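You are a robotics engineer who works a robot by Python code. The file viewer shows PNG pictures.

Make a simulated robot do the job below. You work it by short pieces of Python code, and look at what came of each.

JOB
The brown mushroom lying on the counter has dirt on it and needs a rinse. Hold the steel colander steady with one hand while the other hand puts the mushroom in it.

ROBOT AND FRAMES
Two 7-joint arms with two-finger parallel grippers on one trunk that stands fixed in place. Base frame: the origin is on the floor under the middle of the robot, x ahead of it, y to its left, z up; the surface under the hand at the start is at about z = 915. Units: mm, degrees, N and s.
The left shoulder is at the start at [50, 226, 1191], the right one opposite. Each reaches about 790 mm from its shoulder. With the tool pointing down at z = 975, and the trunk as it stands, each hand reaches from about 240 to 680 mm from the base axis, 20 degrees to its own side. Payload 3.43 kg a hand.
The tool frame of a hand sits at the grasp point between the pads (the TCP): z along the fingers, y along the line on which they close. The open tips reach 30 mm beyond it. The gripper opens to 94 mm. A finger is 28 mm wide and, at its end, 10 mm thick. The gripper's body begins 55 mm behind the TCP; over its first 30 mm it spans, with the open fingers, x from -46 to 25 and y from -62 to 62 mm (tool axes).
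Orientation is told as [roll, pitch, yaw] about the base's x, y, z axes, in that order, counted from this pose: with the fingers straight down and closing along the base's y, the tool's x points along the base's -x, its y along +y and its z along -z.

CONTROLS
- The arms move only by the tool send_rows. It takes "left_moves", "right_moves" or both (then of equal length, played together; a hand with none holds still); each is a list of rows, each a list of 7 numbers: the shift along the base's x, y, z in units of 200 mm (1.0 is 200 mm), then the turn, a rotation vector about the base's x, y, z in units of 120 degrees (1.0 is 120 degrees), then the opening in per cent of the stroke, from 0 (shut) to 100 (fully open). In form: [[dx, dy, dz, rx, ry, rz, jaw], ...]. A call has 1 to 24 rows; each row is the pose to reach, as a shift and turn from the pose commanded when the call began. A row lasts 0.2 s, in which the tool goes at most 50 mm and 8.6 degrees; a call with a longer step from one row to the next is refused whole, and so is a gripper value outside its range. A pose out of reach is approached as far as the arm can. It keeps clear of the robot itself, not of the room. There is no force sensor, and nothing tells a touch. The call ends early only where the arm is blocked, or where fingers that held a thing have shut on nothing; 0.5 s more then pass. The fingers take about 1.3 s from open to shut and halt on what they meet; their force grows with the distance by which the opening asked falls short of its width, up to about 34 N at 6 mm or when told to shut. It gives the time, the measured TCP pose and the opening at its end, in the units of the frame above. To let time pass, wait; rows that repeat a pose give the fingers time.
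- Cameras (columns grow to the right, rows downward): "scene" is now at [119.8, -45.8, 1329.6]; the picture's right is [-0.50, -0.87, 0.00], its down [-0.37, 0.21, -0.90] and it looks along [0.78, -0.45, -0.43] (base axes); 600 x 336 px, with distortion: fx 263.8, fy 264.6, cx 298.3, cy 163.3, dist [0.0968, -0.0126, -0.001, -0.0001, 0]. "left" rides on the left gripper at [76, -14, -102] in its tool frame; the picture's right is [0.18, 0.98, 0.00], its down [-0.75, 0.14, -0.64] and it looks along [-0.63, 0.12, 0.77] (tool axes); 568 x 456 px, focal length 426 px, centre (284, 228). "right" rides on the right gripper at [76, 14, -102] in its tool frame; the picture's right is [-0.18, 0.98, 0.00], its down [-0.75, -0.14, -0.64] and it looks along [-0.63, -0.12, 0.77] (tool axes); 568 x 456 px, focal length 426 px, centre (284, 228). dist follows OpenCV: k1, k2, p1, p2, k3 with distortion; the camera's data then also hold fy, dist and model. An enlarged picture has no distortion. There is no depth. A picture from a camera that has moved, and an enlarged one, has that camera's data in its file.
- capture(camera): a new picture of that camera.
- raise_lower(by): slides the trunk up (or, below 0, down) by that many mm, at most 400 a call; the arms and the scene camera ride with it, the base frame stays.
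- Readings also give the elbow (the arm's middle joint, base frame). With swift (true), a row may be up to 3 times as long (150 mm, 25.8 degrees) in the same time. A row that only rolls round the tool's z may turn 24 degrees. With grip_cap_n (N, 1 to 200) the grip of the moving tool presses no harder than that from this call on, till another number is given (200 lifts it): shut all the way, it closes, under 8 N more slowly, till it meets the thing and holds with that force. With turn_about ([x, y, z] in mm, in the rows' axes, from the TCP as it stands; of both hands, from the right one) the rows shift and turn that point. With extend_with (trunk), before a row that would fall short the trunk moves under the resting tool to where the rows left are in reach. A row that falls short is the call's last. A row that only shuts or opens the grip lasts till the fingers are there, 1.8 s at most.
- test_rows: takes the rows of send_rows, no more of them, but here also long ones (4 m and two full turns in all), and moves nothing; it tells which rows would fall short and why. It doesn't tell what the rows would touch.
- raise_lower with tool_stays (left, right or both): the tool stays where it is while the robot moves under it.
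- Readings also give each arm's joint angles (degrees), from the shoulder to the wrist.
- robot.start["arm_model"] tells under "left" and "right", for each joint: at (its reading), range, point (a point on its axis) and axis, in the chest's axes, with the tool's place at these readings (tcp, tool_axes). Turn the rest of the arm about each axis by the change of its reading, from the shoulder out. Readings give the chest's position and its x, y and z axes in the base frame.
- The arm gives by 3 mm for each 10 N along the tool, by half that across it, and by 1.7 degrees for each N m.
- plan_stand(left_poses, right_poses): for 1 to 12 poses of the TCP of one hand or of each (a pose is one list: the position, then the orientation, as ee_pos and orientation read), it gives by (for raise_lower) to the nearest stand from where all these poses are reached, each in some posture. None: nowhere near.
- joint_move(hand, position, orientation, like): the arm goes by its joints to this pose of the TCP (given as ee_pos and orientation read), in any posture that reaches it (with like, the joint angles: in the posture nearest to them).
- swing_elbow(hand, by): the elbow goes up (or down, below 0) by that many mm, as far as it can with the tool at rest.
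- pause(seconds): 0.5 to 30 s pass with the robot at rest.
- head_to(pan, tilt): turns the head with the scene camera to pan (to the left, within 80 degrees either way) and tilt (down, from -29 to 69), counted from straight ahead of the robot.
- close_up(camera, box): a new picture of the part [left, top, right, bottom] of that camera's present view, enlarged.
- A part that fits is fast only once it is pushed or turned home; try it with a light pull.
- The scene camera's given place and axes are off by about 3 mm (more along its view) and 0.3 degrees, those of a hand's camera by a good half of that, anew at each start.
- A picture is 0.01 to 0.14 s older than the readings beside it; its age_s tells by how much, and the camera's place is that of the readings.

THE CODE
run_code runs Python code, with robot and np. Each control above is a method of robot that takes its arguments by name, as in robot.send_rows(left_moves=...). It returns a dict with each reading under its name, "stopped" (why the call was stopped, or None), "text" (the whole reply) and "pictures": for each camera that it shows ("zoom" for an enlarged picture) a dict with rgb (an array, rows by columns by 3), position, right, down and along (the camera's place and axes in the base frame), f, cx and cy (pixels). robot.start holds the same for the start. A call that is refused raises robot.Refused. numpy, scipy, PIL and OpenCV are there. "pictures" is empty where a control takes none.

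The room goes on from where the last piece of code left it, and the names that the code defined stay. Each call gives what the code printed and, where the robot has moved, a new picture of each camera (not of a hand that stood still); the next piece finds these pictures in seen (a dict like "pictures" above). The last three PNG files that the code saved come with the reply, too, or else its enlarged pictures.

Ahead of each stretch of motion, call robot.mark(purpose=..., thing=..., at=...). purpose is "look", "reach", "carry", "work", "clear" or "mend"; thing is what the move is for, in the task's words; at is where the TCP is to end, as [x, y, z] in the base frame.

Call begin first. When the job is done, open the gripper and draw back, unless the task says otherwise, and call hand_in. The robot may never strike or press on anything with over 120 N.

Request:
begin()

```text
The code runs in /workdir/runs/start0.
time: 0.0
left_ee_pos: [346.5, -10.5, 1316.8]
left_orientation: [-0.1, 0.0, 0.0]
left_opening: 93.9
left_joint angles: [126.2, 7.7, -74.7, 76.8, -56.4, 114.6, -98.3]
left_elbow: [291.8, 245.9, 1373.9]
right_ee_pos: [311.1, -473.8, 1332.3]
right_orientation: [0.0, -0.1, 0.0]
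right_opening: 93.9
right_joint angles: [128.6, -5.7, 71.7, 78.2, 52.9, 115.2, 92.5]
right_elbow: [282.5, -213.3, 1386.0]
trunk travel left (down, up): [-218.0, 48.0]
chest position: [-0.8, -0.1, 1191.9]
chest axes: [[1.0, 0.0002, 0.0], [-0.0002, 1.0, 0.0], [0.0, 0.0, 1.0]]
head pan, tilt: [-29.9, 25.6]
at 0 s; pictures: scene, right, left
```

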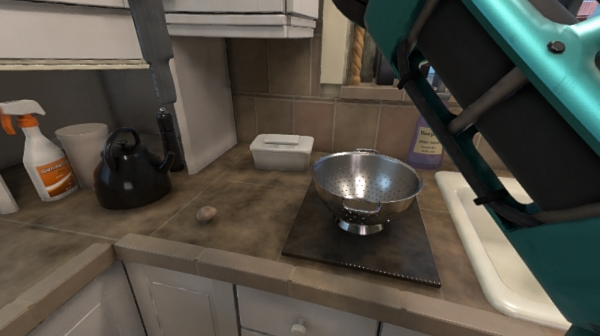

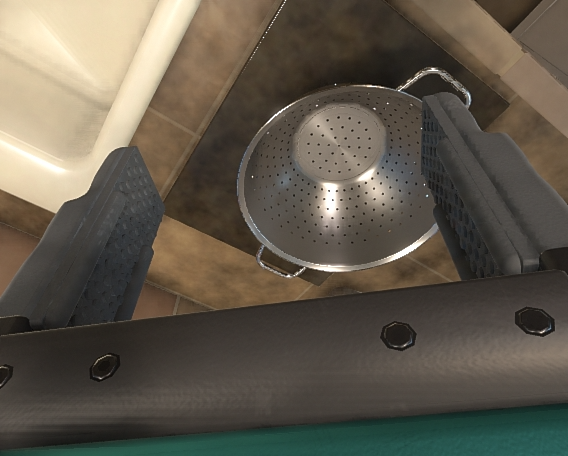

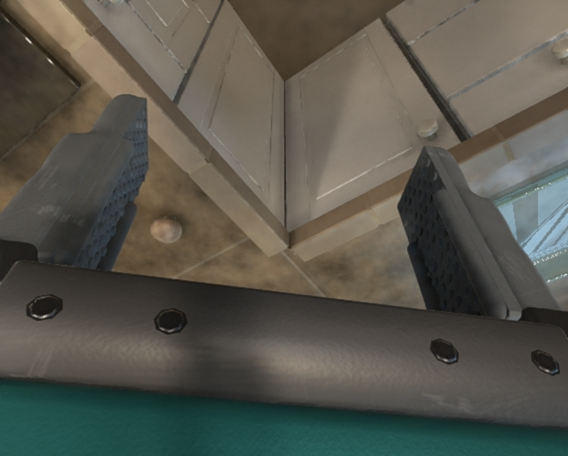

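```python
import numpy as np, cv2
from PIL import Image
S=robot.start
print(S.keys())
for k,p in S['pictures'].items():
    print(k,{a:b for a,b in p.items() if a!='rgb'})
print(S['arm_model'])
z1=robot.close_up(camera='scene',box=[290,130,450,260])
z2=robot.close_up(camera='scene',box=[170,185,250,245])
z3=robot.close_up(camera='right',box=[220,50,490,290])
print({a:b for a,b in z1['pictures']['zoom'].items() if a!='rgb'}, z1['pictures']['zoom']['rgb'].shape)
```

```text
dict_keys(['stopped', 'text', 'time', 'left_ee_pos', 'left_orientation', 'left_opening', 'left_joint angles', 'left_elbow', 'right_ee_pos', 'right_orientation', 'right_opening', 'right_joint angles', 'right_elbow', 'trunk travel left (down, up)', 'chest position', 'chest axes', 'head pan, tilt', 'pictures', 'arm_model'])
scene {'position': array([ 119.8,  -45.8, 1329.6]), 'right': array([-0.4984, -0.8669,  0.    ]), 'down': array([-0.3739,  0.215 , -0.9022]), 'along': array([ 0.7821, -0.4497, -0.4313]), 'f': 263.8, 'cx': 298.3, 'cy': 163.3, 'fy': 264.6, 'dist': array([ 0.0968, -0.0126, -0.001 , -0.0001,  0.    ]), 'model': 'radial', 'age_s': 0.099}
right {'position': array([ 236.4, -458.3, 1434.1]), 'right': array([ 0.1843,  0.9828, -0.0011]), 'down': array([ 0.7546, -0.1408,  0.6408]), 'along': array([ 0.6296, -0.1189, -0.7677]), 'f': 425.6, 'cx': 284.0, 'cy': 228.0, 'age_s': 0.091}
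left {'position': array([ 271.1,  -24.7, 1421.4]), 'right': array([-1.865e-01,  9.825e-01, -2.000e-04]), 'down': array([0.7533, 0.1431, 0.642 ]), 'along': array([ 0.6308,  0.1196, -0.7667]), 'f': 425.6, 'cx': 284.0, 'cy': 228.0, 'age_s': 0.08}
{'left': {'at': [126.2, 7.72, -74.65, 76.78, -56.37, 114.59, -98.34], 'range': [[-66.0, 170.0], [-23.0, 147.0], [-147.0, 147.0], [2.0, 144.0], [-164.0, 164.0], [-115.0, 115.0], [-172.0, 172.0]], 'point': [[50.0, 161.2, 0.0], [50.0, 225.6, 0.0], [122.9, 237.9, 53.3], [291.9, 247.3, 183.6], [320.1, 169.7, 232.8], [346.6, -10.2, 316.1], [346.6, -10.2, 261.1]], 'axis': [[0.0, -1.0, 0.0], [-0.5906, 0.0, 0.8069], [-0.7996, -0.1343, -0.5853], [0.5983, -0.2623, -0.7571], [-0.1324, 0.8996, -0.4162], [0.9894, 0.1456, -0.0002], [0.0001, 0.0002, 1.0]], 'slides': [False, False, False, False, False, False, False], 'tcp': [346.6, -10.2, 126.1], 'tool_axes': [[-1.0, -0.0005, 0.0001], [-0.0005, 1.0, -0.0002], [-0.0001, -0.0002, -1.0]]}, 'right': {'at': [128.63, -5.73, 71.67, 78.24, 52.9, 115.16, 92.45], 'range': [[-66.0, 170.0], [-23.0, 147.0], [-147.0, 147.0], [2.0, 144.0], [-164.0, 164.0], [-115.0, 115.0], [-172.0, 172.0]], 'point': [[50.0, -161.2, 0.0], [50.0, -225.6, 0.0], [120.8, -216.5, 56.6], [283.7, -214.2, 194.8], [303.1, -293.4, 245.7], [310.8, -474.2, 330.7], [310.8, -474.2, 275.7]], 'axis': [[0.0, -1.0, 0.0], [0.6243, 0.0, -0.7812], [0.7773, 0.0999, 0.6212], [0.6171, -0.313, -0.7219], [0.0388, -0.9043, 0.4252], [0.9991, 0.0428, 0.0], [0.0, 0.0, -1.0]], 'slides': [False, False, False, False, False, False, False], 'tcp': [310.8, -474.2, 140.7], 'tool_axes': [[-1.0, 0.0, 0.0], [0.0, 1.0, 0.0], [0.0, 0.0, -1.0]]}}
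{'position': array([ 119.8,  -45.8, 1329.6]), 'right': array([-0.4984, -0.8669,  0.    ]), 'down': array([-0.3739,  0.215 , -0.9022]), 'along': array([ 0.7821, -0.4497, -0.4313]), 'f': 681.5, 'cx': 120.3, 'cy': 85.6, 'age_s': 0.099} (332, 600, 3)
at 0 s; pictures: 002_zoom.png, 003_zoom.png, 004_zoom.png
```

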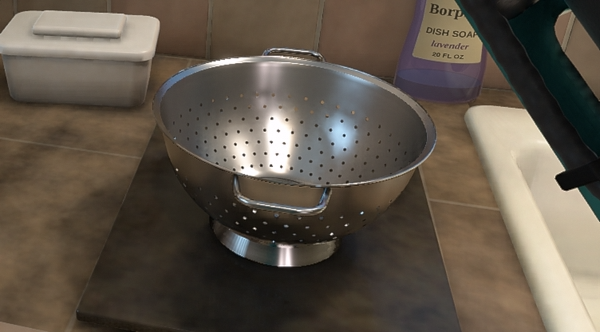

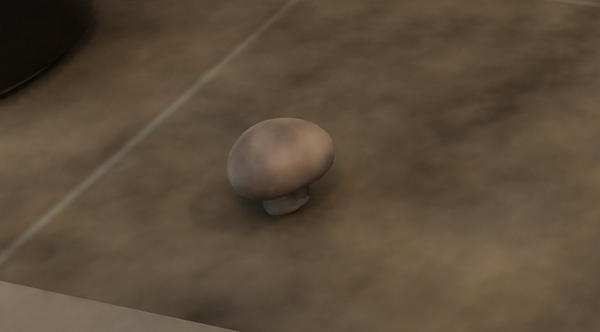

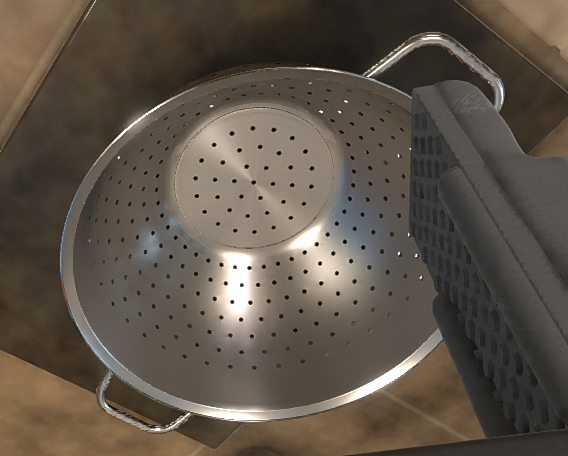

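```python
def ray(p,u,v):
    if 'dist' in p and p.get('dist') is not None:
        K=np.array([[p['f'],0,p['cx']],[0,p.get('fy',p['f']),p['cy']],[0,0,1.]])
        x,y=cv2.undistortPoints(np.array([[[u,v]]],float),K,np.array(p['dist']))[0,0]
    else:
        x,y=(u-p['cx'])/p['f'],(v-p['cy'])/p['f']
    d=np.array(p['along'])+x*np.array(p['right'])+y*np.array(p['down'])
    return np.array(p['position'],float),d/np.linalg.norm(d)
def onz(p,u,v,z):
    o,d=ray(p,u,v); return o+d*(z-o[2])/d[2]
def tri(*rs):
    A=np.zeros((3,3));b=np.zeros(3)
    for o,d in rs:
        M=np.eye(3)-np.outer(d,d);A+=M;b+=M@o
    X=np.linalg.solve(A,b)
    return X,[np.linalg.norm(np.cross(X-o,d)) for o,d in rs]
def proj(p,X):
    X=np.atleast_2d(X)-p['position']
    c=np.stack([X@p['right'],X@p['down'],X@p['along']],1)
    if 'dist' in p and p.get('dist') is not None:
        K=np.array([[p['f'],0,p['cx']],[0,p.get('fy',p['f']),p['cy']],[0,0,1.]])
        return cv2.projectPoints(c,np.zeros(3),np.zeros(3),K,np.array(p['dist']))[0][:,0]
    return np.stack([p['cx']+p['f']*c[:,0]/c[:,2],p['cy']+p['f']*c[:,1]/c[:,2]],1)
Z1=z1['pictures']['zoom'];Z2=z2['pictures']['zoom'];Z3=z3['pictures']['zoom']
Z4=robot.close_up(camera='left',box=[120,192,215,268])['pictures']['zoom']
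Z5=robot.close_up(camera='scene',box=[325,180,405,235])['pictures']['zoom']
Z6=robot.close_up(camera='right',box=[380,50,490,138])['pictures']['zoom']
print(tri(ray(Z2,281,158),ray(S['pictures']['left'],166,230)))
```

```text
(array([ 721.02728008, -123.79327739,  920.43370082]), [np.float64(0.696594490356796), np.float64(0.696594490356744)])
at 0 s; pictures: 005_zoom.png, 006_zoom.png, 007_zoom.png
```

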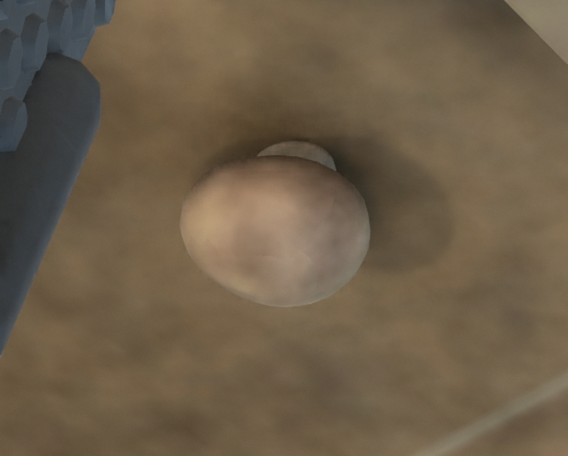

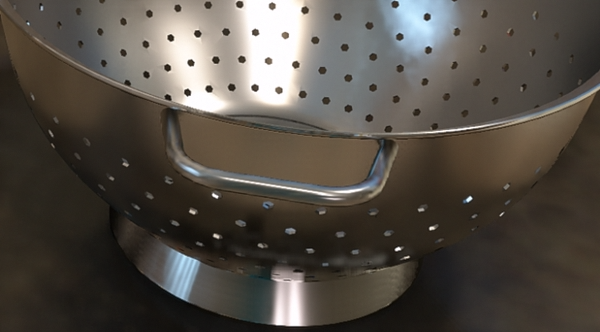

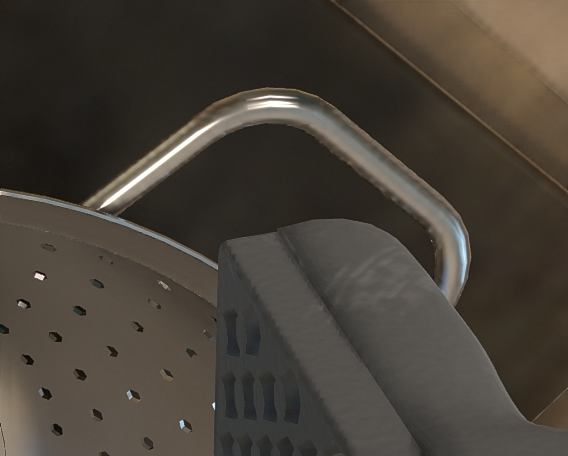

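```python
from scipy.optimize import least_squares
rimA=[(153,104),(160,88),(185,70),(230,59),(270,56),(330,64),(380,79),(420,105),(437,134),(428,158),(400,174),(360,184),(320,187),(270,182),(230,172),(190,153),(163,128)]
rimB=[(60,256),(68,210),(95,162),(140,119),(200,85),(270,68),(330,68),(380,80),(70,305),(100,357),(150,396),(200,414),(260,421),(320,412),(380,389),(430,354)]
def res(q):
    r=[]
    for p,pts in((Z1,rimA),(Z3,rimB)):
        for u,v in pts:
            X=onz(p,u,v,q[2]); r.append(np.hypot(X[0]-q[0],X[1]-q[1])-q[3])
    return r
f=least_squares(res,[600,-450,1020,120]);print(f.x,np.round(f.fun,1))
# handle corners
print('hand R corner',tri(ray(Z5,372,190),ray(Z6,272,104)))
print('hand L corner',tri(ray(Z5,183,166),ray(Z6,450,232)))
print('hand R root',tri(ray(Z5,387,145),ray(Z6,100,205)))
print('far handle', tri(ray(Z1,318,54),ray(Z3,103,402)), tri(ray(Z1,268,51),ray(Z3,163,430)))
sc=S['pictures']['scene'];rc=S['pictures']['right'];lc=S['pictures']['left']
print('board near-left corner',tri(ray(sc,281.5,253),ray(rc,511,102)),tri(ray(sc,281.5,253),ray(lc,81,85)),tri(ray(rc,511,102),ray(lc,81,85)))
print('bottom centre',[onz(Z3,254,182,z) for z in (920,930,940,950)])
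for z in (905,915,925,935,945): print(z,onz(Z2,281,158,z),onz(Z4,275,230,z), onz(Z2,287,206,z),onz(Z4,296,165,z))
print('cap width',190/Z4['f']*np.linalg.norm(np.array([710,-122,930])-Z4['position']))
for k in ('scene','right','left'):
    Image.fromarray(S['pictures'][k]['rgb']).resize((S['pictures'][k]['rgb'].shape[1]*2,S['pictures'][k]['rgb'].shape[0]*2),Image.LANCZOS).save(k+'.png')
```

```text
[ 513.15565209 -441.09529212 1049.64969064  120.89621513] [-3.4 -3.9 -3.8 -4.7 -1.  -1.5  2.   2.1  3.7  4.   2.4  1.8  2.3  1.4
  0.6 -2.  -4.8 -1.4 -1.6 -2.6 -3.4 -2.8 -2.1 -0.9  0.1 -2.3 -0.8  1.2
  2.2  4.2  4.3  5.   5.4]
hand R corner (array([ 388.62977175, -355.54243512, 1053.69077285]), [np.float64(4.185145051388017), np.float64(4.185145051388013)])
hand L corner (array([ 424.73481775, -319.70098575, 1048.91448681]), [np.float64(0.36774639274402654), np.float64(0.36774639274398413)])
hand R root (array([ 406.11568711, -382.66284247, 1047.95500301]), [np.float64(1.895331494197171), np.float64(1.8953314941972788)])
far handle (array([ 595.40433486, -558.51851237, 1050.18489614]), [np.float64(3.345740916362571), np.float64(3.345740916362772)]) (array([ 634.29022074, -524.77589921, 1045.96754078]), [np.float64(2.4740550228019687), np.float64(2.4740550228019655)])
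board near-left corner (array([ 501.08495831, -222.94640852,  926.32200958]), [np.float64(2.590737211867325), np.float64(2.590737211867223)]) (array([ 514.8359512 , -231.65376886,  908.23849236]), [np.float64(0.4608449247702879), np.float64(0.4608449247702392)]) (array([ 503.12719855, -222.99901788,  930.18082596]), [np.float64(1.2006253521409898), np.float64(1.200625352140812)])
bottom centre [array([ 529.16968997, -437.67015075,  920.        ]), array([ 523.47488954, -438.07143162,  930.        ]), array([ 517.78008912, -438.47271248,  940.        ]), array([ 512.08528869, -438.87399335,  950.        ])]
905 [ 743.46904402 -125.99987803  905.        ] [ 735.7561961  -127.55412489  905.        ] [ 704.8588564  -119.92689075  905.        ] [ 712.21446787 -122.44052588  905.        ]
915 [ 728.78065391 -124.11104435  915.        ] [ 726.75820624 -125.56237189  915.        ] [ 691.07979714 -118.1810855   915.        ] [ 703.67235967 -120.54779688  915.        ]
925 [ 714.0922638  -122.22221067  925.        ] [ 717.76021639 -123.57061889  925.        ] [ 677.30073787 -116.43528026  925.        ] [ 695.13025146 -118.65506787  925.        ]
935 [ 699.4038737  -120.33337699  935.        ] [ 708.76222653 -121.57886589  935.        ] [ 663.52167861 -114.68947501  935.        ] [ 686.58814325 -116.76233886  935.        ]
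945 [ 684.71548359 -118.44454331  945.        ] [ 699.76423668 -119.58711289  945.        ] [ 649.74261934 -112.94366977  945.        ] [ 678.04603504 -114.86960986  945.        ]
cap width 49.72596398765588
at 0 s; pictures: scene.png, right.png, left.png
```

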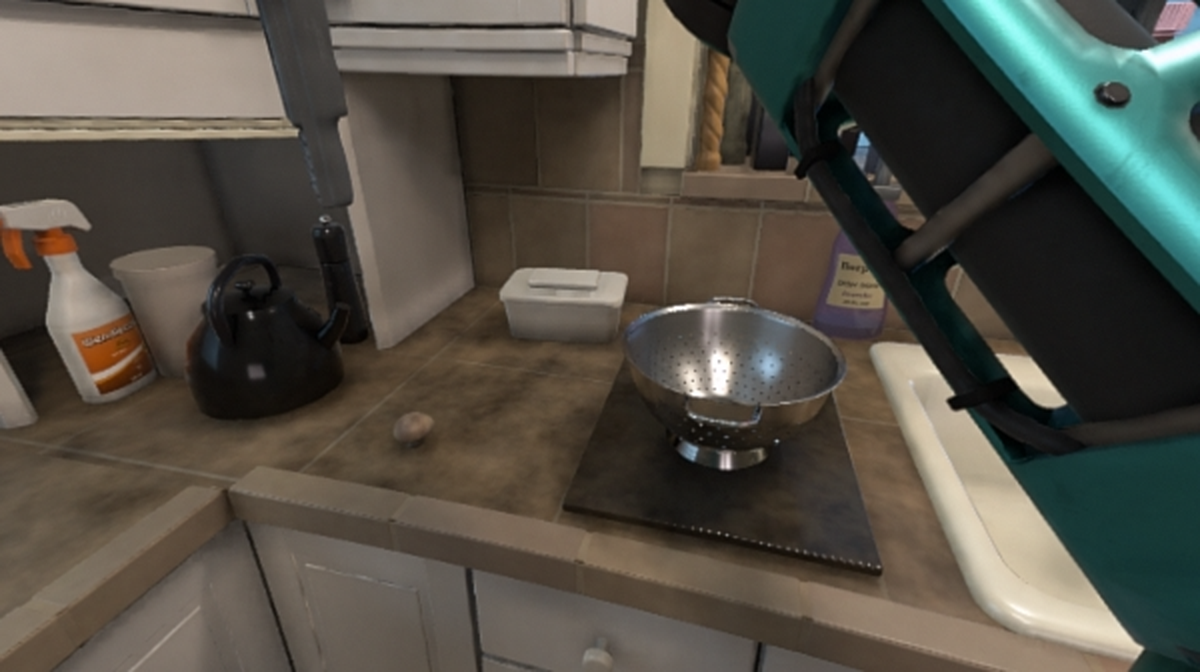

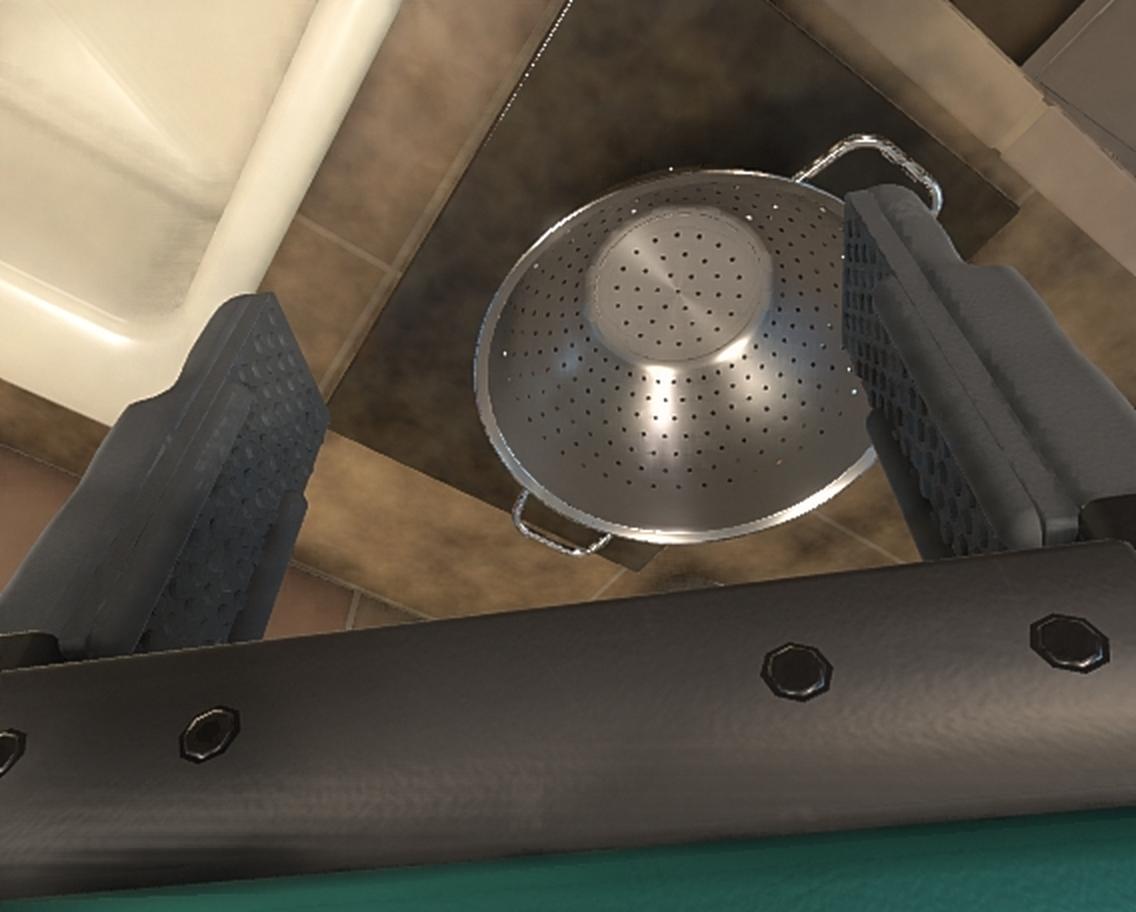

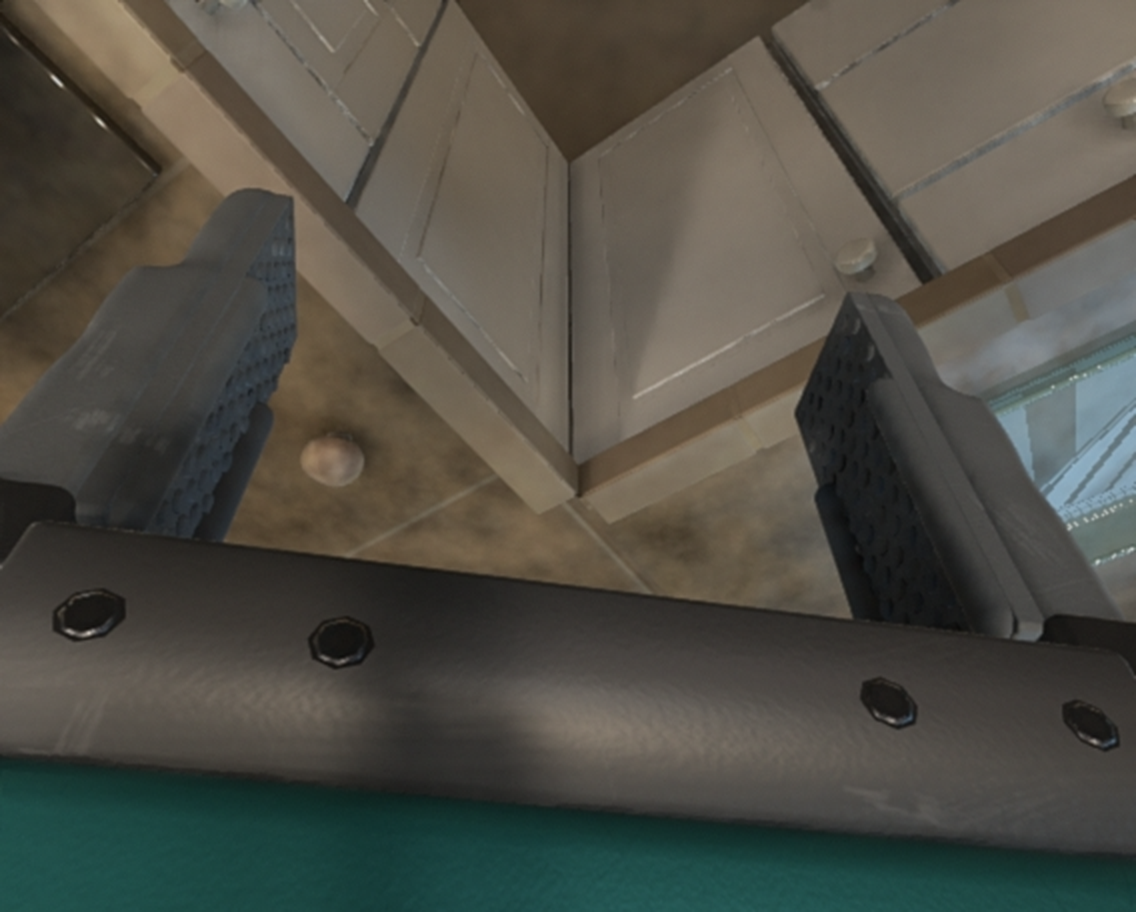

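```python
from scipy.spatial.transform import Rotation as Ro, Slerp
R0=np.diag([-1.,1,-1])
def Rof(o): return Ro.from_euler('xyz',o,degrees=True).as_matrix()@R0
def ori(R): return Ro.from_matrix(R@R0.T).as_euler('xyz',degrees=True)
cmd={h:[np.array(S[h+'_ee_pos'],float),Rof(S[h+'_orientation']),100.] for h in('left','right')}
def row(h,p,R,j):
    p0,Rc,_=cmd[h]
    return [*map(float,(np.array(p)-p0)/200),*map(float,Ro.from_matrix(R@Rc.T).as_rotvec(degrees=True)/120),float(j)]
for z in (1044,1048,1052):
    print(z,[np.round(onz(Z6,u,v,z)[:2],1) for u,v in((100,205),(225,115),(320,122),(435,212),(453,255),(448,290))])
    print('  ',[np.round(onz(Z5,u,v,z)[:2],1) for u,v in((387,145),(377,182),(345,196),(210,177),(178,155),(171,115))])
print('grout/lip',tri(ray(rc,1035/2,190/2),ray(lc,186/2,158/2)),'lip joint',tri(ray(rc,1000/2,152/2),ray(lc,137/2,105/2)),tri(ray(rc,1046/2,100/2),ray(lc,182/2,68/2)))
print('kettle front',onz(sc,135,209,915),onz(sc,170,190,915),'panel',onz(sc,190,174,915),'butter',onz(sc,255,169,915),onz(sc,306,170,915))
Rg=Rof([0,-30,9]); M=np.array([705,-121,938.])
G=M-14*Rg[:,2]; P=G-90*Rg[:,2]
print(G,P)
print(robot.test_rows(right_moves=[row('right',P,Rg,85),row('right',G,Rg,85),row('right',G+[-30,0,150],Rg,85),row('right',[515,-440,1130],Rof([0,0,15]),85),row('right',[515,-440,985],Rof([0,0,15]),85)])['text'])
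def Rhandle(az,dip,ydown=True):
    a,b=np.radians(az),np.radians(dip)
    z=np.array([np.cos(a)*np.cos(b),np.sin(a)*np.cos(b),-np.sin(b)])
    y=np.array([0,0,-1. if ydown else 1.]); y=y-z*(y@z); y/=np.linalg.norm(y)
    return np.stack([np.cross(y,z),y,z],1)
for yd in(True,False):
  for dip in (0,10):
    Rh=Rhandle(-44,dip,yd); H=np.array([404,-336,1049.])-17*Rh[:,2]
    print(yd,dip,ori(Rh),robot.test_rows(left_moves=[row('left',H-60*Rh[:,2],Rh,50),row('left',H,Rh,50)])['text'])
```

```text
1044 [array([ 409.8, -381.1]), array([ 397.3, -359.1]), array([ 401.7, -342.5]), array([ 422.4, -321.1]), array([ 431.4, -317.2]), array([ 438.2, -317.5])]
   [array([ 407.7, -387. ]), array([ 394.9, -370. ]), array([ 394.4, -356.6]), array([ 422., -328.]), array([ 436. , -326.9]), array([ 454.8, -339.2])]
1048 [array([ 408. , -381.9]), array([ 395.7, -360.1]), array([ 400. , -343.7]), array([ 420.5, -322.5]), array([ 429.4, -318.7]), array([ 436.2, -319. ])]
   [array([ 403.7, -382.3]), array([ 391. , -365.5]), array([ 390.6, -352.2]), array([ 417.7, -324. ]), array([ 431.5, -323. ]), array([ 450.1, -335.1])]
1052 [array([ 406.3, -382.7]), array([ 394. , -361.1]), array([ 398.3, -344.9]), array([ 418.5, -324. ]), array([ 427.4, -320.1]), array([ 434.1, -320.4])]
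   [array([ 399.6, -377.5]), array([ 387.2, -360.9]), array([ 386.7, -347.9]), array([ 413.5, -320.1]), array([ 427.1, -319.1]), array([ 445.4, -331. ])]
grout/lip (array([ 498.69234075, -212.24226981,  920.8173884 ]), [np.float64(0.018346146174315174), np.float64(0.018346146174430936)]) lip joint (array([ 471.25227872, -236.62066607,  920.55260985]), [np.float64(1.1078978341930936), np.float64(1.107897834193014)]) (array([ 447.39457   , -211.55409698,  914.61472258]), [np.float64(1.591592599874956), np.float64(1.591592599874968)])
kettle front [844.50631551  28.68943803 915.        ] [902.08320916 -58.48200816 915.        ] panel [ 979.04618232 -126.25889411  915.        ] butter [ 906.8974307  -324.66869955  915.        ] [ 811.87656845 -474.47146514  915.        ]
[ 698.08618162 -122.09504126  950.12435565] [ 653.64020629 -129.13459218 1028.06664199]
right hand would fall short: row 1, 2, 3, 4 (row 1: the arm would meet the robot's body; short by 249.0 mm and 14.0 degrees; another posture of the arm reaches the last pose; with extend_with the robot looks for a place from which the rows are in reach)
True 0 [-90.   0.  46.] left hand would fall short: row 1, 2 (row 1: joint 5 at its end (1 is at the shoulder); short by 70.0 mm and 18.0 degrees; another posture of the arm reaches the last pose; with extend_with the robot looks for a place from which the rows are in reach)
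True 10 [-80.   0.  46.] left hand would fall short: row 1, 2 (row 1: joint 2, 5 at its end (1 is at the shoulder); short by 16.0 mm and 4.0 degrees; another posture of the arm reaches the last pose; with extend_with the robot looks for a place from which the rows are in reach)
False 0 [  90.    0. -134.] left hand would fall short: row 1, 2 (row 1: the arm would meet the robot's body; short by 147.0 mm and 57.0 degrees; another posture of the arm reaches the last pose; with extend_with the robot looks for a place from which the rows are in reach)
False 10 [ 8.00000000e+01  1.27222187e-14 -1.34000000e+02] left hand would fall short: row 1, 2 (row 1: the arm would meet the other arm; short by 175.0 mm and 69.0 degrees; another posture of the arm reaches the last pose; with extend_with the robot looks for a place from which the rows are in reach)
at 0 s; pictures: scene
```

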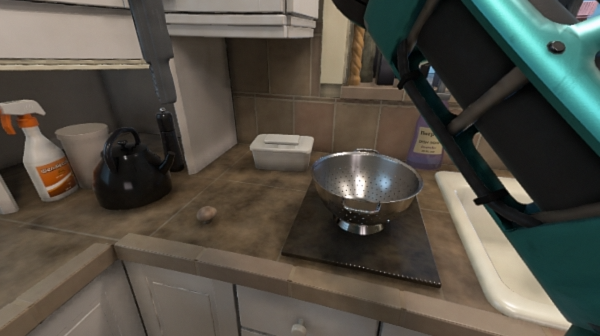

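```python
AM=S['arm_model']
def fk(h,q,cz=1191.9):
    m=AM[h];R=np.eye(3);t=np.zeros(3);pts=[]
    for i in range(7):
        p=np.array(m['point'][i]);a=np.array(m['axis'][i]);a=a/np.linalg.norm(a)
        pts.append(R@p+t)
        Ri=Ro.from_rotvec(a*np.radians(q[i]-m['at'][i])).as_matrix()
        t=R@(p-Ri@p)+t;R=R@Ri
    off=np.array([0,0,cz])
    return R@np.array(m['tcp'])+t+off,R@np.array(m['tool_axes']).T,np.array(pts)+off
def iks(h,p,R,cz=1191.9,n=40,seed=0):
    rg=np.array(AM[h]['range']);rs=np.random.RandomState(seed);out=[]
    for k in range(n):
        q0=rs.uniform(rg[:,0]+1,rg[:,1]-1)
        def r(q):
            a,b,_=fk(h,q,cz);return np.r_[a-p,200*Ro.from_matrix(b@R.T).as_rotvec()]
        f=least_squares(r,q0,bounds=(rg[:,0],rg[:,1]),max_nfev=40)
        if f.cost<0.5: out.append((f.x,fk(h,f.x,cz)[2][3]))
    return sorted(out,key=lambda s:s[1][2])
np.set_printoptions(suppress=True,precision=1,linewidth=150)
print('right grasp');
for q,e in iks('right',G,Rg,n=25): print(q,e)
Rh=Rhandle(-44,5);H=np.array([408,-334,1049.])-17*Rh[:,2]
print('left handle')
for q,e in iks('left',H,Rh,n=25): print(q,e)
def T(**k):
    return robot.test_rows(**k)['text']
for via in ([420,-430,1170],[480,-400,1180],[520,-380,1200],[380,-400,1130],[550,-450,1200]):
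    print(via,T(right_moves=[row('right',via,Rof([0,-15,0]),85),row('right',P,Rg,85),row('right',G,Rg,85)]))
```

```text
right grasp
[ 59.5  -7.1  -6.5  45.6   1.6 -75.3   0.9] [ 319.7 -186.1 1056.3]
[ 61.8 -19.9  26.3  45.6 -26.6 -72.4 -12.8] [ 312.9 -130.4 1071.4]
[ 62.4 -20.9  29.1  45.6 151.1  71.9 166.2] [ 312.7 -126.4 1074.2]
[ 63.3 -22.4  33.8  45.6 147.4  71.  164.5] [ 312.2 -120.  1078.8]
[  69.7   10.2  -57.    46.2 -134.9   67.1 -159. ] [ 337.1 -262.7 1097.6]
[ 71.8  10.9 -62.5  45.6  49.6 -65.5  22.4] [ 339.4 -265.8 1106.5]
[  77.5   13.   -78.2   45.6 -117.7   60.4 -153.7] [ 344.3 -274.6 1131.1]
[ 84.6  13.3 -96.6  45.6  77.4 -53.7  29.2] [ 348.7 -275.9 1161.3]
[ 100.4  -23.   144.4   45.6 -122.5  -36.5  -24.8] [ 332.6 -117.8 1227. ]
[100.9 -22.2 146.8  45.6  54.6  35.7 156.1] [ 333.4 -120.8 1229.4]
left handle
[ 38.1 -23.  -73.2  80.6 -29.5 -47.1 146.1] [222.3  89.4 981.1]
[ 38.6 -23.  -73.7  80.3 150.4  47.4 -33. ] [224.2  89.3 982.6]
[ 39.5 -22.7 -74.4  80.3 150.8  47.8 -32. ] [227.7  90.4 984.9]
[ 39.9 -22.6 -74.8  80.4 -29.1 -48.1 148.5] [229.3  90.9 985.9]
[  75.6  -21.9 -103.    80.4  -11.6  -60.4 -172. ] [ 314.8   94.  1119.4]
[  76.   -22.  -103.3   80.4  -11.4  -60.5 -171.5] [ 315.1   93.6 1121.2]
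[  77.3  -22.4 -104.3   80.3  -10.6  -60.8 -170.1] [ 315.8   91.9 1127.1]
[420, -430, 1170] right hand would fall short: row 2, 3 (row 2: the arm would meet the robot's body; short by 208.0 mm and 9.0 degrees; another posture of the arm reaches the last pose; with extend_with the robot looks for a place from which the rows are in reach)
[480, -400, 1180] right hand would fall short: row 2 (row 2: the arm would meet the robot's body; short by 156.0 mm and 8.0 degrees; another posture of the arm reaches the last pose; with extend_with the robot looks for a place from which the rows are in reach)
[520, -380, 1200] right hand would fall short: row 2 (row 2: the arm would meet the robot's body; short by 118.0 mm and 6.0 degrees; another posture of the arm reaches the last pose; with extend_with the robot looks for a place from which the rows are in reach)
[380, -400, 1130] right hand would fall short: row 2, 3 (row 2: the arm would meet the robot's body; short by 244.0 mm and 11.0 degrees; another posture of the arm reaches the last pose; with extend_with the robot looks for a place from which the rows are in reach)
[550, -450, 1200] right hand would fall short: row 2, 3 (row 2: the arm would meet the robot's body; short by 129.0 mm and 6.0 degrees; another posture of the arm reaches the last pose; with extend_with the robot looks for a place from which the rows are in reach)
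at 0 s; pictures: scene
```

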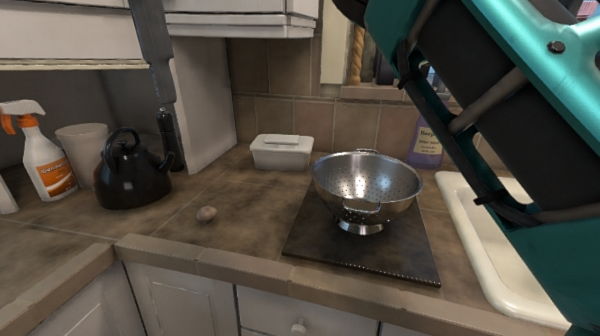

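```python
e1=onz(lc,182/2,68/2,918);e2=onz(lc,575/2,495/2,918)
t=(e2-e1)/np.linalg.norm(e2-e1);nrm=np.array([t[1],-t[0],0]);print('edge',e1,e2,np.degrees(np.arctan2(t[1],t[0])))
def cf(X): return np.array([(X-e1)@t,(X-e1)@nrm,X[2]])
for nm,(u,v) in dict(wall1=(238,143),wall2=(322,151),wall3=(490,168),panel=(190,174),kettle=(135,209),kettle2=(171,190)).items():
    X=onz(sc,u,v,915);print(nm,X,cf(X))
for u,v in((313,36),(287,37),(225,37),(170,35),(150,68),(0,70)):
    o,d=ray(sc,u,v)
    print((u,v),[cf(o+d*((D-(o-e1)@nrm)/(d@nrm))) for D in(250,300,350,400,500,600,650)])
_=robot.close_up(camera='scene',box=[140,0,400,150])
```

```text
edge [ 447.9 -210.6  918. ] [724.3  67.  918. ] 45.116971901113594
wall1 [1176.4 -353.5  915. ] [412.8 617.  915. ]
wall2 [ 923.3 -618.   915. ] [ 46.8 624.4 915. ]
wall3 [  517.2 -1019.1   915. ] [-523.9  619.6  915. ]
panel [ 979.  -126.3  915. ] [434.6 316.8 915. ]
kettle [844.5  28.7 915. ] [449.4 112.2 915. ]
kettle2 [900.6 -60.9 915. ] [425.5 215.2 915. ]
(313, 36) [array([  14.3,  250. , 1325.8]), array([  25. ,  300. , 1325.5]), array([  35.8,  350. , 1325.2]), array([  46.6,  400. , 1324.9]), array([  68.1,  500. , 1324.3]), array([  89.7,  600. , 1323.6]), array([ 100.4,  650. , 1323.3])]
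(287, 37) [array([  70.1,  250. , 1323.9]), array([  85.6,  300. , 1323.5]), array([ 101.,  350., 1323.]), array([ 116.4,  400. , 1322.5]), array([ 147.3,  500. , 1321.6]), array([ 178.2,  600. , 1320.6]), array([ 193.6,  650. , 1320.2])]
(225, 37) [array([ 213.9,  250. , 1322. ]), array([ 241.3,  300. , 1321.4]), array([ 268.8,  350. , 1320.8]), array([ 296.2,  400. , 1320.1]), array([ 351.1,  500. , 1318.9]), array([ 406. ,  600. , 1317.6]), array([ 433.4,  650. , 1317. ])]
(170, 35) [array([ 352.1,  250. , 1322.4]), array([ 391.1,  300. , 1321.8]), array([ 430.1,  350. , 1321.2]), array([ 469.1,  400. , 1320.6]), array([ 547. ,  500. , 1319.4]), array([ 625. ,  600. , 1318.2]), array([ 664. ,  650. , 1317.6])]
(150, 68) [array([ 428.5,  250. , 1248.4]), array([ 473.9,  300. , 1241.6]), array([ 519.3,  350. , 1234.8]), array([ 564.6,  400. , 1228. ]), array([ 655.4,  500. , 1214.5]), array([ 746.1,  600. , 1200.9]), array([ 791.4,  650. , 1194.1])]
(0, 70) [array([ 911. ,  250. , 1214.3]), array([ 996.7,  300. , 1204.7]), array([1082.3,  350. , 1195.1]), array([1168. ,  400. , 1185.4]), array([1339.3,  500. , 1166.2]), array([1510.6,  600. , 1146.9]), array([1596.3,  650. , 1137.3])]
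at 0 s; pictures: 020_zoom.png
```

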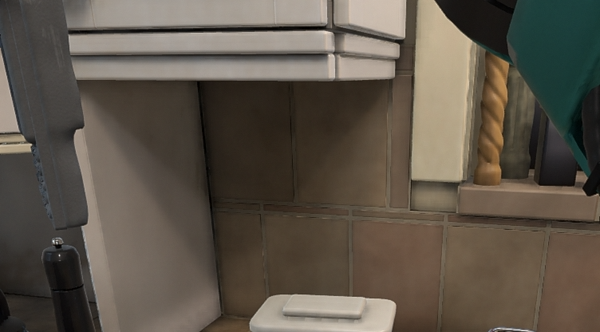

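```python
def fkv(h,Q,cz=1191.9):
    Q=np.atleast_2d(Q);m=AM[h];n=len(Q);R=np.tile(np.eye(3),(n,1,1));tt=np.zeros((n,3));pts=[]
    for i in range(7):
        p=np.array(m['point'][i]);a=np.array(m['axis'][i]);a=a/np.linalg.norm(a)
        pts.append(R@p+tt)
        Ri=Ro.from_rotvec(a[None]*np.radians(Q[:,i]-m['at'][i])[:,None]).as_matrix()
        tt=np.einsum('nij,nj->ni',R,p-Ri@p)+tt;R=R@Ri
    off=np.array([0,0,cz])
    return R@np.array(m['tcp'])+tt+off,R@np.array(m['tool_axes']).T,np.stack(pts,1)+off
def segd(Pn,a,b):
    d=b-a;s=np.clip((Pn-a)@d/(d@d+1e-9),0,1);return np.linalg.norm(Pn-a-s[...,None]*d,axis=-1)
def envd(X):
    al=(X-e1)@t;de=(X-e1)@nrm;z=X[...,2]
    cab=np.sqrt(np.maximum(70-al,0)**2+np.maximum(270-de,0)**2+np.maximum(1320-z,0)**2)
    cnt=np.sqrt(np.maximum(-de,0)**2+np.maximum(z-930,0)**2)
    col=np.sqrt(np.maximum(np.hypot(X[...,0]-513,X[...,1]+441)-150,0)**2+np.maximum(z-1053,0)**2)
    return cab,cnt,col
def body(Q):
    p,R,J=fkv('right',Q);s=np.linspace(0,1,5)[None,:,None]
    return p,R,J,np.concatenate([J[:,3,None]*(1-s)+J[:,5,None]*s,J[:,5,None]*(1-s)+p[:,None]*s,(p+R@np.array([76,14,-102.]))[:,None]],1)
q0=np.array(S['right_joint angles']);rg=np.array(AM['right']['range'])
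P=G-110*Rg[:,2]
def evalseg(a,b):
    Q=a+(b-a)*np.linspace(0,1,13)[:,None];p,R,J,B=body(Q)
    L=np.linalg.norm(np.diff(p,axis=0),axis=1).sum();Le=np.linalg.norm(np.diff(J[:,3],axis=0),axis=1).sum()
    rot=np.degrees(Ro.from_matrix(R[1:]@R[:-1].transpose(0,2,1)).magnitude().sum())
    cab,cnt,col=envd(B)
    return dict(L=L,Le=Le,rot=rot,dev=segd(p,p[0],p[-1]).max(),sink=min(p[0,2],p[-1,2])-p[:,2].min(),cab=cab.min(),cnt=cnt.min(),col=col.min(),left=segd(B,np.array([346,-10,1290.]),np.array([346,-10,1500.])).min(),end=p[-1],o=ori(R[-1]))
def pen(e): return e['L']+1.0*e['rot']+.2*e['Le']+10*(max(e['dev']-150,0)+max(e['sink']-20,0)+max(150-e['cab'],0)+max(125-e['col'],0)+max(100-e['cnt'],0)+max(180-e['left'],0))
from scipy.optimize import minimize
ends=[(q,e) for q,e in iks('right',P,Rg,n=40,seed=1) if q[5]<0 and -110<q[2]<-40]
for q,e in ends: print(q,e,{k:np.round(v) for k,v in evalseg(q0,q).items() if k in('dev','cab','L')})
qe=min(ends,key=lambda s:abs(s[0][2]+75))[0]
rs=np.random.RandomState(0)
for k in range(5):
    x0=np.array([70,20,0,40,50,0,50])+rs.randn(7)*[15,15,40,15,40,15,30]
    bd=[(a+8,b-8) for a,b in rg];bd[1]=(-6,120)
    f=minimize(lambda x:pen(evalseg(q0,x))+pen(evalseg(x,qe)),x0,method='SLSQP',bounds=bd,options=dict(maxiter=60,eps=.05))
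    print(round(f.fun),f.x);
    for e in(evalseg(q0,f.x),evalseg(f.x,qe)):print('   ',' '.join(f'{k}={np.round(v)}' for k,v in e.items()))
```

```text
[ 66.3  15.5 -42.3  72.2  37.9 -90.2  24.7] [ 327.3 -293.9 1086.4] {'L': np.float64(1488.0), 'dev': np.float64(432.0), 'cab': np.float64(169.0)}
[ 69.5  18.5 -49.2  72.2  43.7 -87.4  28. ] [ 329.  -307.5 1101.6] {'L': np.float64(1528.0), 'dev': np.float64(447.0), 'cab': np.float64(184.0)}
[ 73.5  21.3 -57.2  72.2  50.  -83.8  31.4] [ 330.3 -320.4 1120.3] {'L': np.float64(1573.0), 'dev': np.float64(464.0), 'cab': np.float64(202.0)}
[ 75.3  22.3 -60.6  72.2  52.5 -82.2  32.6] [ 330.8 -324.9 1128.6] {'L': np.float64(1593.0), 'dev': np.float64(471.0), 'cab': np.float64(210.0)}
[ 77.1  23.2 -63.9  72.2  54.9 -80.7  33.8] [ 331.1 -328.6 1136.5] {'L': np.float64(1610.0), 'dev': np.float64(478.0), 'cab': np.float64(217.0)}
[ 85.7  25.8 -79.1  72.2  65.4 -73.3  38.1] [ 331.6 -340.1 1174.5] {'L': np.float64(1691.0), 'dev': np.float64(512.0), 'cab': np.float64(247.0)}
[ 86.6  26.  -80.6  72.2  66.4 -72.5  38.5] [ 331.5 -340.8 1178.4] {'L': np.float64(1699.0), 'dev': np.float64(516.0), 'cab': np.float64(248.0)}
[ 87.2  26.  -81.7  72.2  67.1 -72.   38.7] [ 331.5 -341.1 1181.1] {'L': np.float64(1704.0), 'dev': np.float64(518.0), 'cab': np.float64(249.0)}
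2227 [120.9  12.3  26.5  10.  150.1 -44.8  63.7]
    L=639.0 Le=90.0 rot=180.0 dev=163.0 sink=0.0 cab=155.0 cnt=402.0 col=285.0 left=214.0 end=[ 538. -400. 1716.] o=[-171.   -3.   47.]
    L=840.0 Le=197.0 rot=216.0 dev=167.0 sink=0.0 cab=150.0 cnt=115.0 col=134.0 left=234.0 end=[ 644. -131. 1045.] o=[  0. -30.   9.]
2011 [ 52.1  64.7  21.   35.7 137.6 -58.9  55.3]
    L=549.0 Le=472.0 rot=201.0 dev=120.0 sink=8.0 cab=357.0 cnt=199.0 col=143.0 left=214.0 end=[ 442. -742. 1328.] o=[143.  40. -46.]
    L=743.0 Le=253.0 rot=165.0 dev=104.0 sink=0.0 cab=146.0 cnt=115.0 col=108.0 left=253.0 end=[ 644. -131. 1045.] o=[  0. -30.   9.]
2364 [126.8   8.9  61.4  11.  116.  -30.4 -22.5]
    L=631.0 Le=77.0 rot=199.0 dev=167.0 sink=0.0 cab=150.0 cnt=402.0 col=285.0 left=214.0 end=[ 552. -413. 1738.] o=[-178.   21.  -37.]
    L=859.0 Le=220.0 rot=186.0 dev=157.0 sink=0.0 cab=132.0 cnt=115.0 col=134.0 left=248.0 end=[ 644. -131. 1045.] o=[  0. -30.   9.]
1595 [68.7 -6.  -4.6 32.4  1.9 79.  56.7]
    L=620.0 Le=304.0 rot=182.0 dev=152.0 sink=0.0 cab=150.0 cnt=186.0 col=137.0 left=198.0 end=[ 628. -153. 1329.] o=[-180.   -0. -116.]
    L=522.0 Le=168.0 rot=155.0 dev=150.0 sink=0.0 cab=150.0 cnt=115.0 col=125.0 left=249.0 end=[ 644. -131. 1045.] o=[  0. -30.   9.]
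2368 [127.2  -6.   28.2  20.7  61.7   5.8 -38.7]
    L=724.0 Le=12.0 rot=236.0 dev=190.0 sink=0.0 cab=157.0 cnt=402.0 col=285.0 left=197.0 end=[ 568. -246. 1776.] o=[ 147.  -14. -127.]
    L=811.0 Le=269.0 rot=142.0 dev=137.0 sink=0.0 cab=159.0 cnt=115.0 col=134.0 left=197.0 end=[ 644. -131. 1045.] o=[  0. -30.   9.]
at 0 s; pictures: none, as the robot has not moved
```

```python
hold=[0,0,0,0,0,0,100]
for yaw,tilt in((25,28),(35,30),(45,35),(55,40)):
    Rg=Rof([0,-tilt,yaw]);G=M-15*Rg[:,2];P=G-40*Rg[:,2]+[0,0,60]
    print('---',yaw,tilt,'wrist dist',[round(np.linalg.norm(X-190*Rg[:,2]-[50,-226,1192])) for X in(G,P)])
    via=[540,-380,1220];Rv=Rof([0,-tilt/2,yaw/2])
    seq=[(via,Rv),(P,Rg),(G,Rg),(G+[0,0,130],Rg),([600,-330,1150],Rof([0,-tilt/2,25])),([515,-440,1130],Rof([0,0,15])),([515,-440,985],Rof([0,0,15]))]
    print(T(right_moves=[row('right',p,R,85) for p,R in seq]))
for dip in (15,20,25,30,40):
    Rh=Rhandle(-44,dip); H=np.array([408,-334,1049.])-17*Rh[:,2]
    print(dip,T(left_moves=[row('left',H-60*Rh[:,2],Rh,50),row('left',H,Rh,50)]))
print('place')
for q,e in iks('right',np.array([515,-440,980.]),Rof([0,0,15]),n=40):
    if q[5]>0: print(q,e)
```

```text
--- 25 28 wrist dist [576, 554]
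right hand would fall short: row 2, 3, 4 (row 2: the arm would meet the other arm; short by 54.0 mm and 3.0 degrees; another posture of the arm reaches the last pose; with extend_with the robot looks for a place from which the rows are in reach)
--- 35 30 wrist dist [578, 556]
every row is in reach
--- 45 35 wrist dist [579, 556]
every row is in reach
--- 55 40 wrist dist [587, 565]
every row is in reach
15 left hand would fall short: row 2 (row 2: joint 2, 5 at its end (1 is at the shoulder); short by 41.0 mm and 0.0 degrees; another posture of the arm reaches the last pose; with extend_with the robot looks for a place from which the rows are in reach)
20 every row is in reach
25 every row is in reach
30 left hand would fall short: row 2 (row 2: joint 2 at its end (1 is at the shoulder); short by 4.0 mm and 0.0 degrees; no clear posture reaches the last pose from here; it does with the tool turned by [-11.0, -4.0, -9.0] degrees about the base axes; with extend_with the robot looks for a place from which the rows are in reach)
40 left hand would fall short: row 2 (row 2: joint 2 at its end (1 is at the shoulder); short by 36.0 mm and 0.0 degrees; no clear posture reaches the last pose from here; it does with the tool turned by [-10.0, -11.0, 0.0] degrees about the base axes; with extend_with the robot looks for a place from which the rows are in reach)
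place
[  51.3   42.2  -19.    70.1 -134.5  114.   164.8] [ 240.8 -424.9 1063.2]
[ 77.   -8.2  73.3  70.1 107.3  99.1 106.4] [ 347.  -201.4 1129.4]
[ 88.4  -9.6  91.7  70.   90.8  87.6 104.6] [ 352.7 -194.4 1182.7]
[ 115.9   51.3 -140.3   70.1  -63.4   69.3  171.7] [ 236.6 -454.7 1265.4]
[115.3   3.4 139.1  70.   41.8  59.2 117.4] [ 329.9 -256.7 1307.6]
[117.5   6.2 144.1  70.1  35.   56.9 120.7] [ 324.2 -269.9 1316.5]
[118.7   7.9 147.   70.   30.7  55.8 122.9] [ 320.6 -278.2 1321.1]
[-54.4 146.7   4.3  70.1 -27.6  55.  155.9] [ 268.6 -391.3 1324. ]
at 0 s; pictures: scene
```

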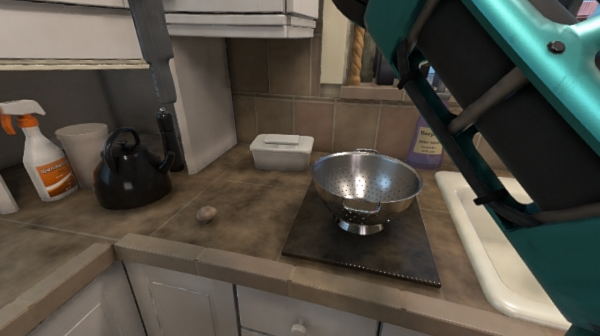

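```python
bar=np.array([np.cos(np.radians(46)),np.sin(np.radians(46)),0])
def Rhandle2(dip,side):
    R=Rhandle(-44,dip);return Ro.from_rotvec(R[:,1]*np.radians(side)).as_matrix()@R
Rg=Rof([0,-32,40]);G=M-15*Rg[:,2];P=G-40*Rg[:,2]+[0,0,60]
for dip,side in((10,20),(15,15),(20,0),(20,10),(20,20),(25,15),(10,35)):
    Rh=Rhandle2(dip,side); H=np.array([408,-334,1049.])-17*Rh[:,2]
    Rp=Rof([0,0,25])
    seq=[([540,-380,1220],Rof([0,-16,20])),(P,Rg),(G,Rg),(G+[0,0,130],Rg),([600,-330,1150],Rof([0,-16,30])),([515,-440,1130],Rp),([515,-440,1130],Rp),([515,-440,1130],Rp),([515,-440,985],Rp)]
    L=[hold]*6+[row('left',H-60*Rh[:,2],Rh,50),row('left',H,Rh,50),row('left',H,Rh,50)]
    print(dip,side,'wrist',H-190*Rh[:,2],T(right_moves=[row('right',p,R,85) for p,R in seq],left_moves=L))
```

```text
10 20 wrist [ 319.4 -150.  1082.8] every row is in reach
15 15 wrist [ 306.3 -161.3 1100.8] left hand would fall short: row 7, 8, 9 (row 7: joint 5 at its end (1 is at the shoulder); short by 19.0 mm and 4.0 degrees; another posture of the arm reaches the last pose; with extend_with the robot looks for a place from which the rows are in reach)
20 0 wrist [ 268.1 -198.9 1119.8] left hand would fall short: row 7, 8, 9 (row 7: the arm would meet the other arm; short by 149.0 mm and 34.0 degrees; another posture of the arm reaches the last pose; with extend_with the robot looks for a place from which the rows are in reach)
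20 10 wrist [ 295.2 -175.1 1118.7] every row is in reach
20 20 wrist [ 325.7 -156.1 1115.5] every row is in reach
25 15 wrist [ 314.9 -169.6 1133.5] every row is in reach
10 35 wrist [ 370.4 -132.6 1078.4] every row is in reach
at 0 s; pictures: scene
```

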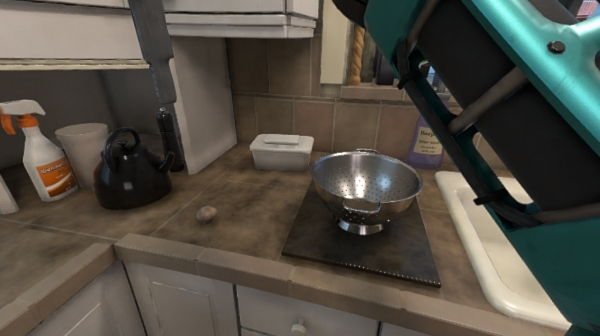

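```python
from scipy.interpolate import CubicSpline
def curve(h,wps,n=None,vmax=46,wmax=8):
    p0,Rc,j0=cmd[h]
    ps=np.array([p0]+[w[0] for w in wps],float);Rs=Ro.from_matrix([Rc]+[w[1] for w in wps]);js=[j0]+[w[2] for w in wps]
    d=np.maximum(np.linalg.norm(np.diff(ps,axis=0),axis=1)/vmax,np.degrees((Rs[1:]*Rs[:-1].inv()).magnitude())/wmax)+1e-3
    s=np.r_[0,np.cumsum(d)];cs=CubicSpline(s,ps,bc_type='natural');sl=Slerp(s,Rs)
    u=np.linspace(0,s[-1],400);pu=cs(u);Ru=sl(u)
    a=np.r_[0,np.cumsum(np.maximum(np.linalg.norm(np.diff(pu,axis=0),axis=1)/vmax,np.degrees((Ru[1:]*Ru[:-1].inv()).magnitude())/wmax)+1e-9)]
    def prof(n): return np.minimum(1,np.minimum((np.arange(n)+1)/2.2,(n-np.arange(n))/2.8))
    if n is None:
        n=1
        while prof(n).sum()<a[-1]: n+=1
    w=np.cumsum(prof(n));uu=np.clip(np.interp(w/w[-1]*a[-1],a,u),0,s[-1])
    return [(cs(x),sl(x).as_matrix(),float(np.interp(x,s,js))) for x in uu]
def go(test=False,**k):
    a={h+'_moves':[row(h,*w) for w in k[h]] for h in('left','right') if h in k}
    ex={x:y for x,y in k.items() if x not in('left','right')}
    tx=robot.test_rows(**a)['text']
    if test or 'every row is in reach' not in tx: print('TEST:',tx);return None
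    r=robot.send_rows(**a,**ex)
    for h in('left','right'):
        if h in k: cmd[h]=[np.array(k[h][-1][0],float),k[h][-1][1],k[h][-1][2]]
    print(r['text']);return r
P=G-90*Rg[:,2]
c=curve('right',[([520,-345,1215],Rof([0,-17,20]),92),(P,Rg,85)])
print(len(c),P)
robot.mark(purpose='reach',thing='brown mushroom',at=[float(x) for x in G])
r=go(right=c)
```

```text
15 [ 662.4 -156.8 1027. ]
time: 4.0
left_ee_pos: [346.5, -10.5, 1316.8]
left_orientation: [-0.1, 0.0, 0.0]
left_opening: 93.9
left_joint angles: [126.2, 7.7, -74.7, 76.8, -56.4, 114.6, -98.3]
left_elbow: [291.8, 245.9, 1373.9]
right_ee_pos: [662.3, -156.5, 1026.5]
right_orientation: [0.1, -31.8, 40.0]
right_opening: 79.9
right_joint angles: [112.9, -19.8, 142.3, 60.7, 80.4, 55.9, 101.9]
right_elbow: [323.7, -132.4, 1289.3]
right joints allow a turn about the tool's z of: [40.0, -270.0]
trunk travel left (down, up): [-218.0, 48.0]
chest position: [-0.8, -0.1, 1191.9]
chest axes: [[1.0, 0.0, 0.0], [0.0, 1.0, 0.0], [0.0, 0.0, 1.0]]
head pan, tilt: [-29.9, 25.6]
at 4 s; pictures: scene, right
```

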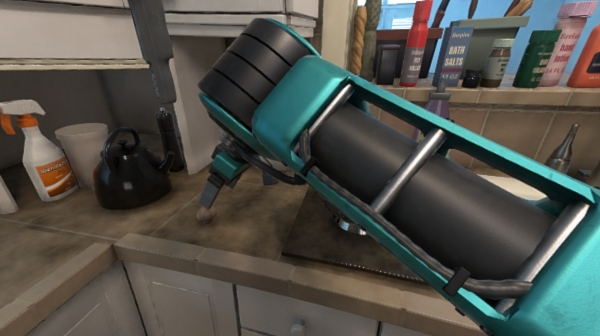

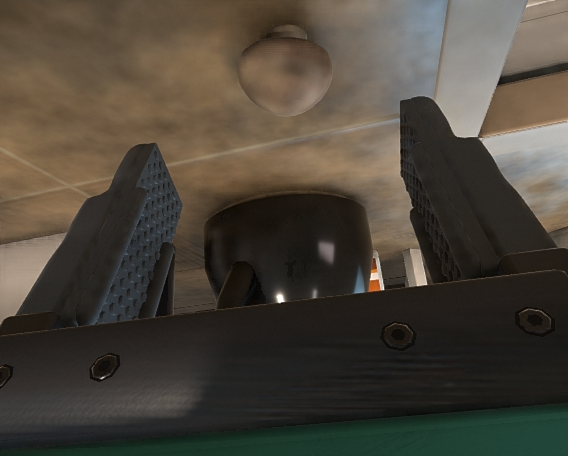

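```python
Z7=robot.close_up(camera='right',box=[205,5,365,133])['pictures']['zoom']
r2=seen['right']
X,e=tri(ray(r2,285,76),ray(Z4,275,230));print('cap',X,e)
print('stem near edge',tri(ray(r2,289,24.5),ray(Z4,296,141)))
print('stem foot ctr',tri(ray(r2,288,36),ray(Z4,293,172)))
for a,b in(((238,66),(333,70)),((287,38),(286,117))):
    print(np.linalg.norm(ray(r2,*a)[1]-ray(r2,*b)[1])*np.linalg.norm(X-r2['position']))
print('grout end',tri(ray(r2,432,115),ray(lc,497/2,477/2)))
print(r2['position'])
```

```text
cap [ 704.6 -120.7  938.1] [np.float64(1.0174870722494527), np.float64(1.0174870722493863)]
stem near edge (array([ 695.8, -120.8,  913.9]), [np.float64(0.6842086799596351), np.float64(0.6842086799597428)])
stem foot ctr (array([ 699.7, -120.2,  919.2]), [np.float64(2.1401238718244135), np.float64(2.140123871824338)])
45.65497431395402
36.130234163024184
grout end (array([714.3,   2.7, 920.9]), [np.float64(0.021029581396199926), np.float64(0.021029581396156495)])
[ 563.6 -221.2 1073. ]
at 4 s; pictures: 042_zoom.png
```

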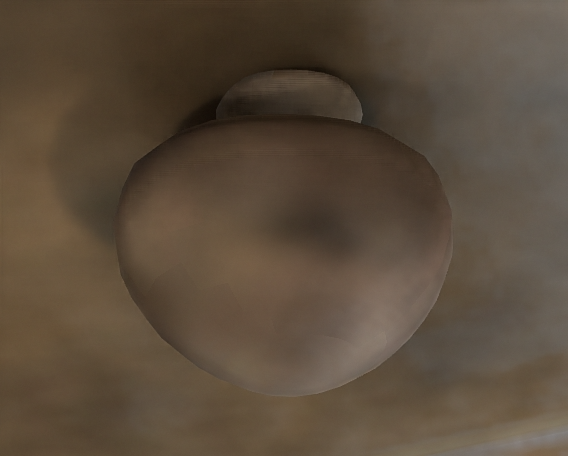

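```python
M=np.array([704.8,-121.0,938.1]);G=M-19*Rg[:,2]+[0,0,1]
robot.mark(purpose='reach',thing='brown mushroom',at=[float(x) for x in G])
c=curve('right',[(G,Rg,78)],n=6)
r=go(right=c+[(G,Rg,0)],grip_cap_n=9)
```

```text
time: 8.0
left_ee_pos: [346.5, -10.5, 1316.8]
left_orientation: [-0.1, 0.0, 0.0]
left_opening: 93.9
left_joint angles: [126.3, 7.7, -74.6, 76.7, -56.4, 114.7, -98.4]
left_elbow: [291.8, 245.9, 1373.9]
right_ee_pos: [696.8, -127.7, 954.1]
right_orientation: [0.1, -31.7, 40.0]
right_opening: 43.8
right_joint angles: [95.5, -17.9, 132.2, 39.2, 84.7, 54.1, 112.3]
right_elbow: [343.3, -147.3, 1204.2]
right joints allow a turn about the tool's z of: [60.0, -280.0]
trunk travel left (down, up): [-218.0, 48.0]
chest position: [-0.8, -0.1, 1191.4]
chest axes: [[1.0, 0.0, 0.0], [0.0, 1.0, 0.0], [0.0, 0.0, 1.0]]
head pan, tilt: [-29.9, 25.6]
at 8 s; pictures: scene, right
```

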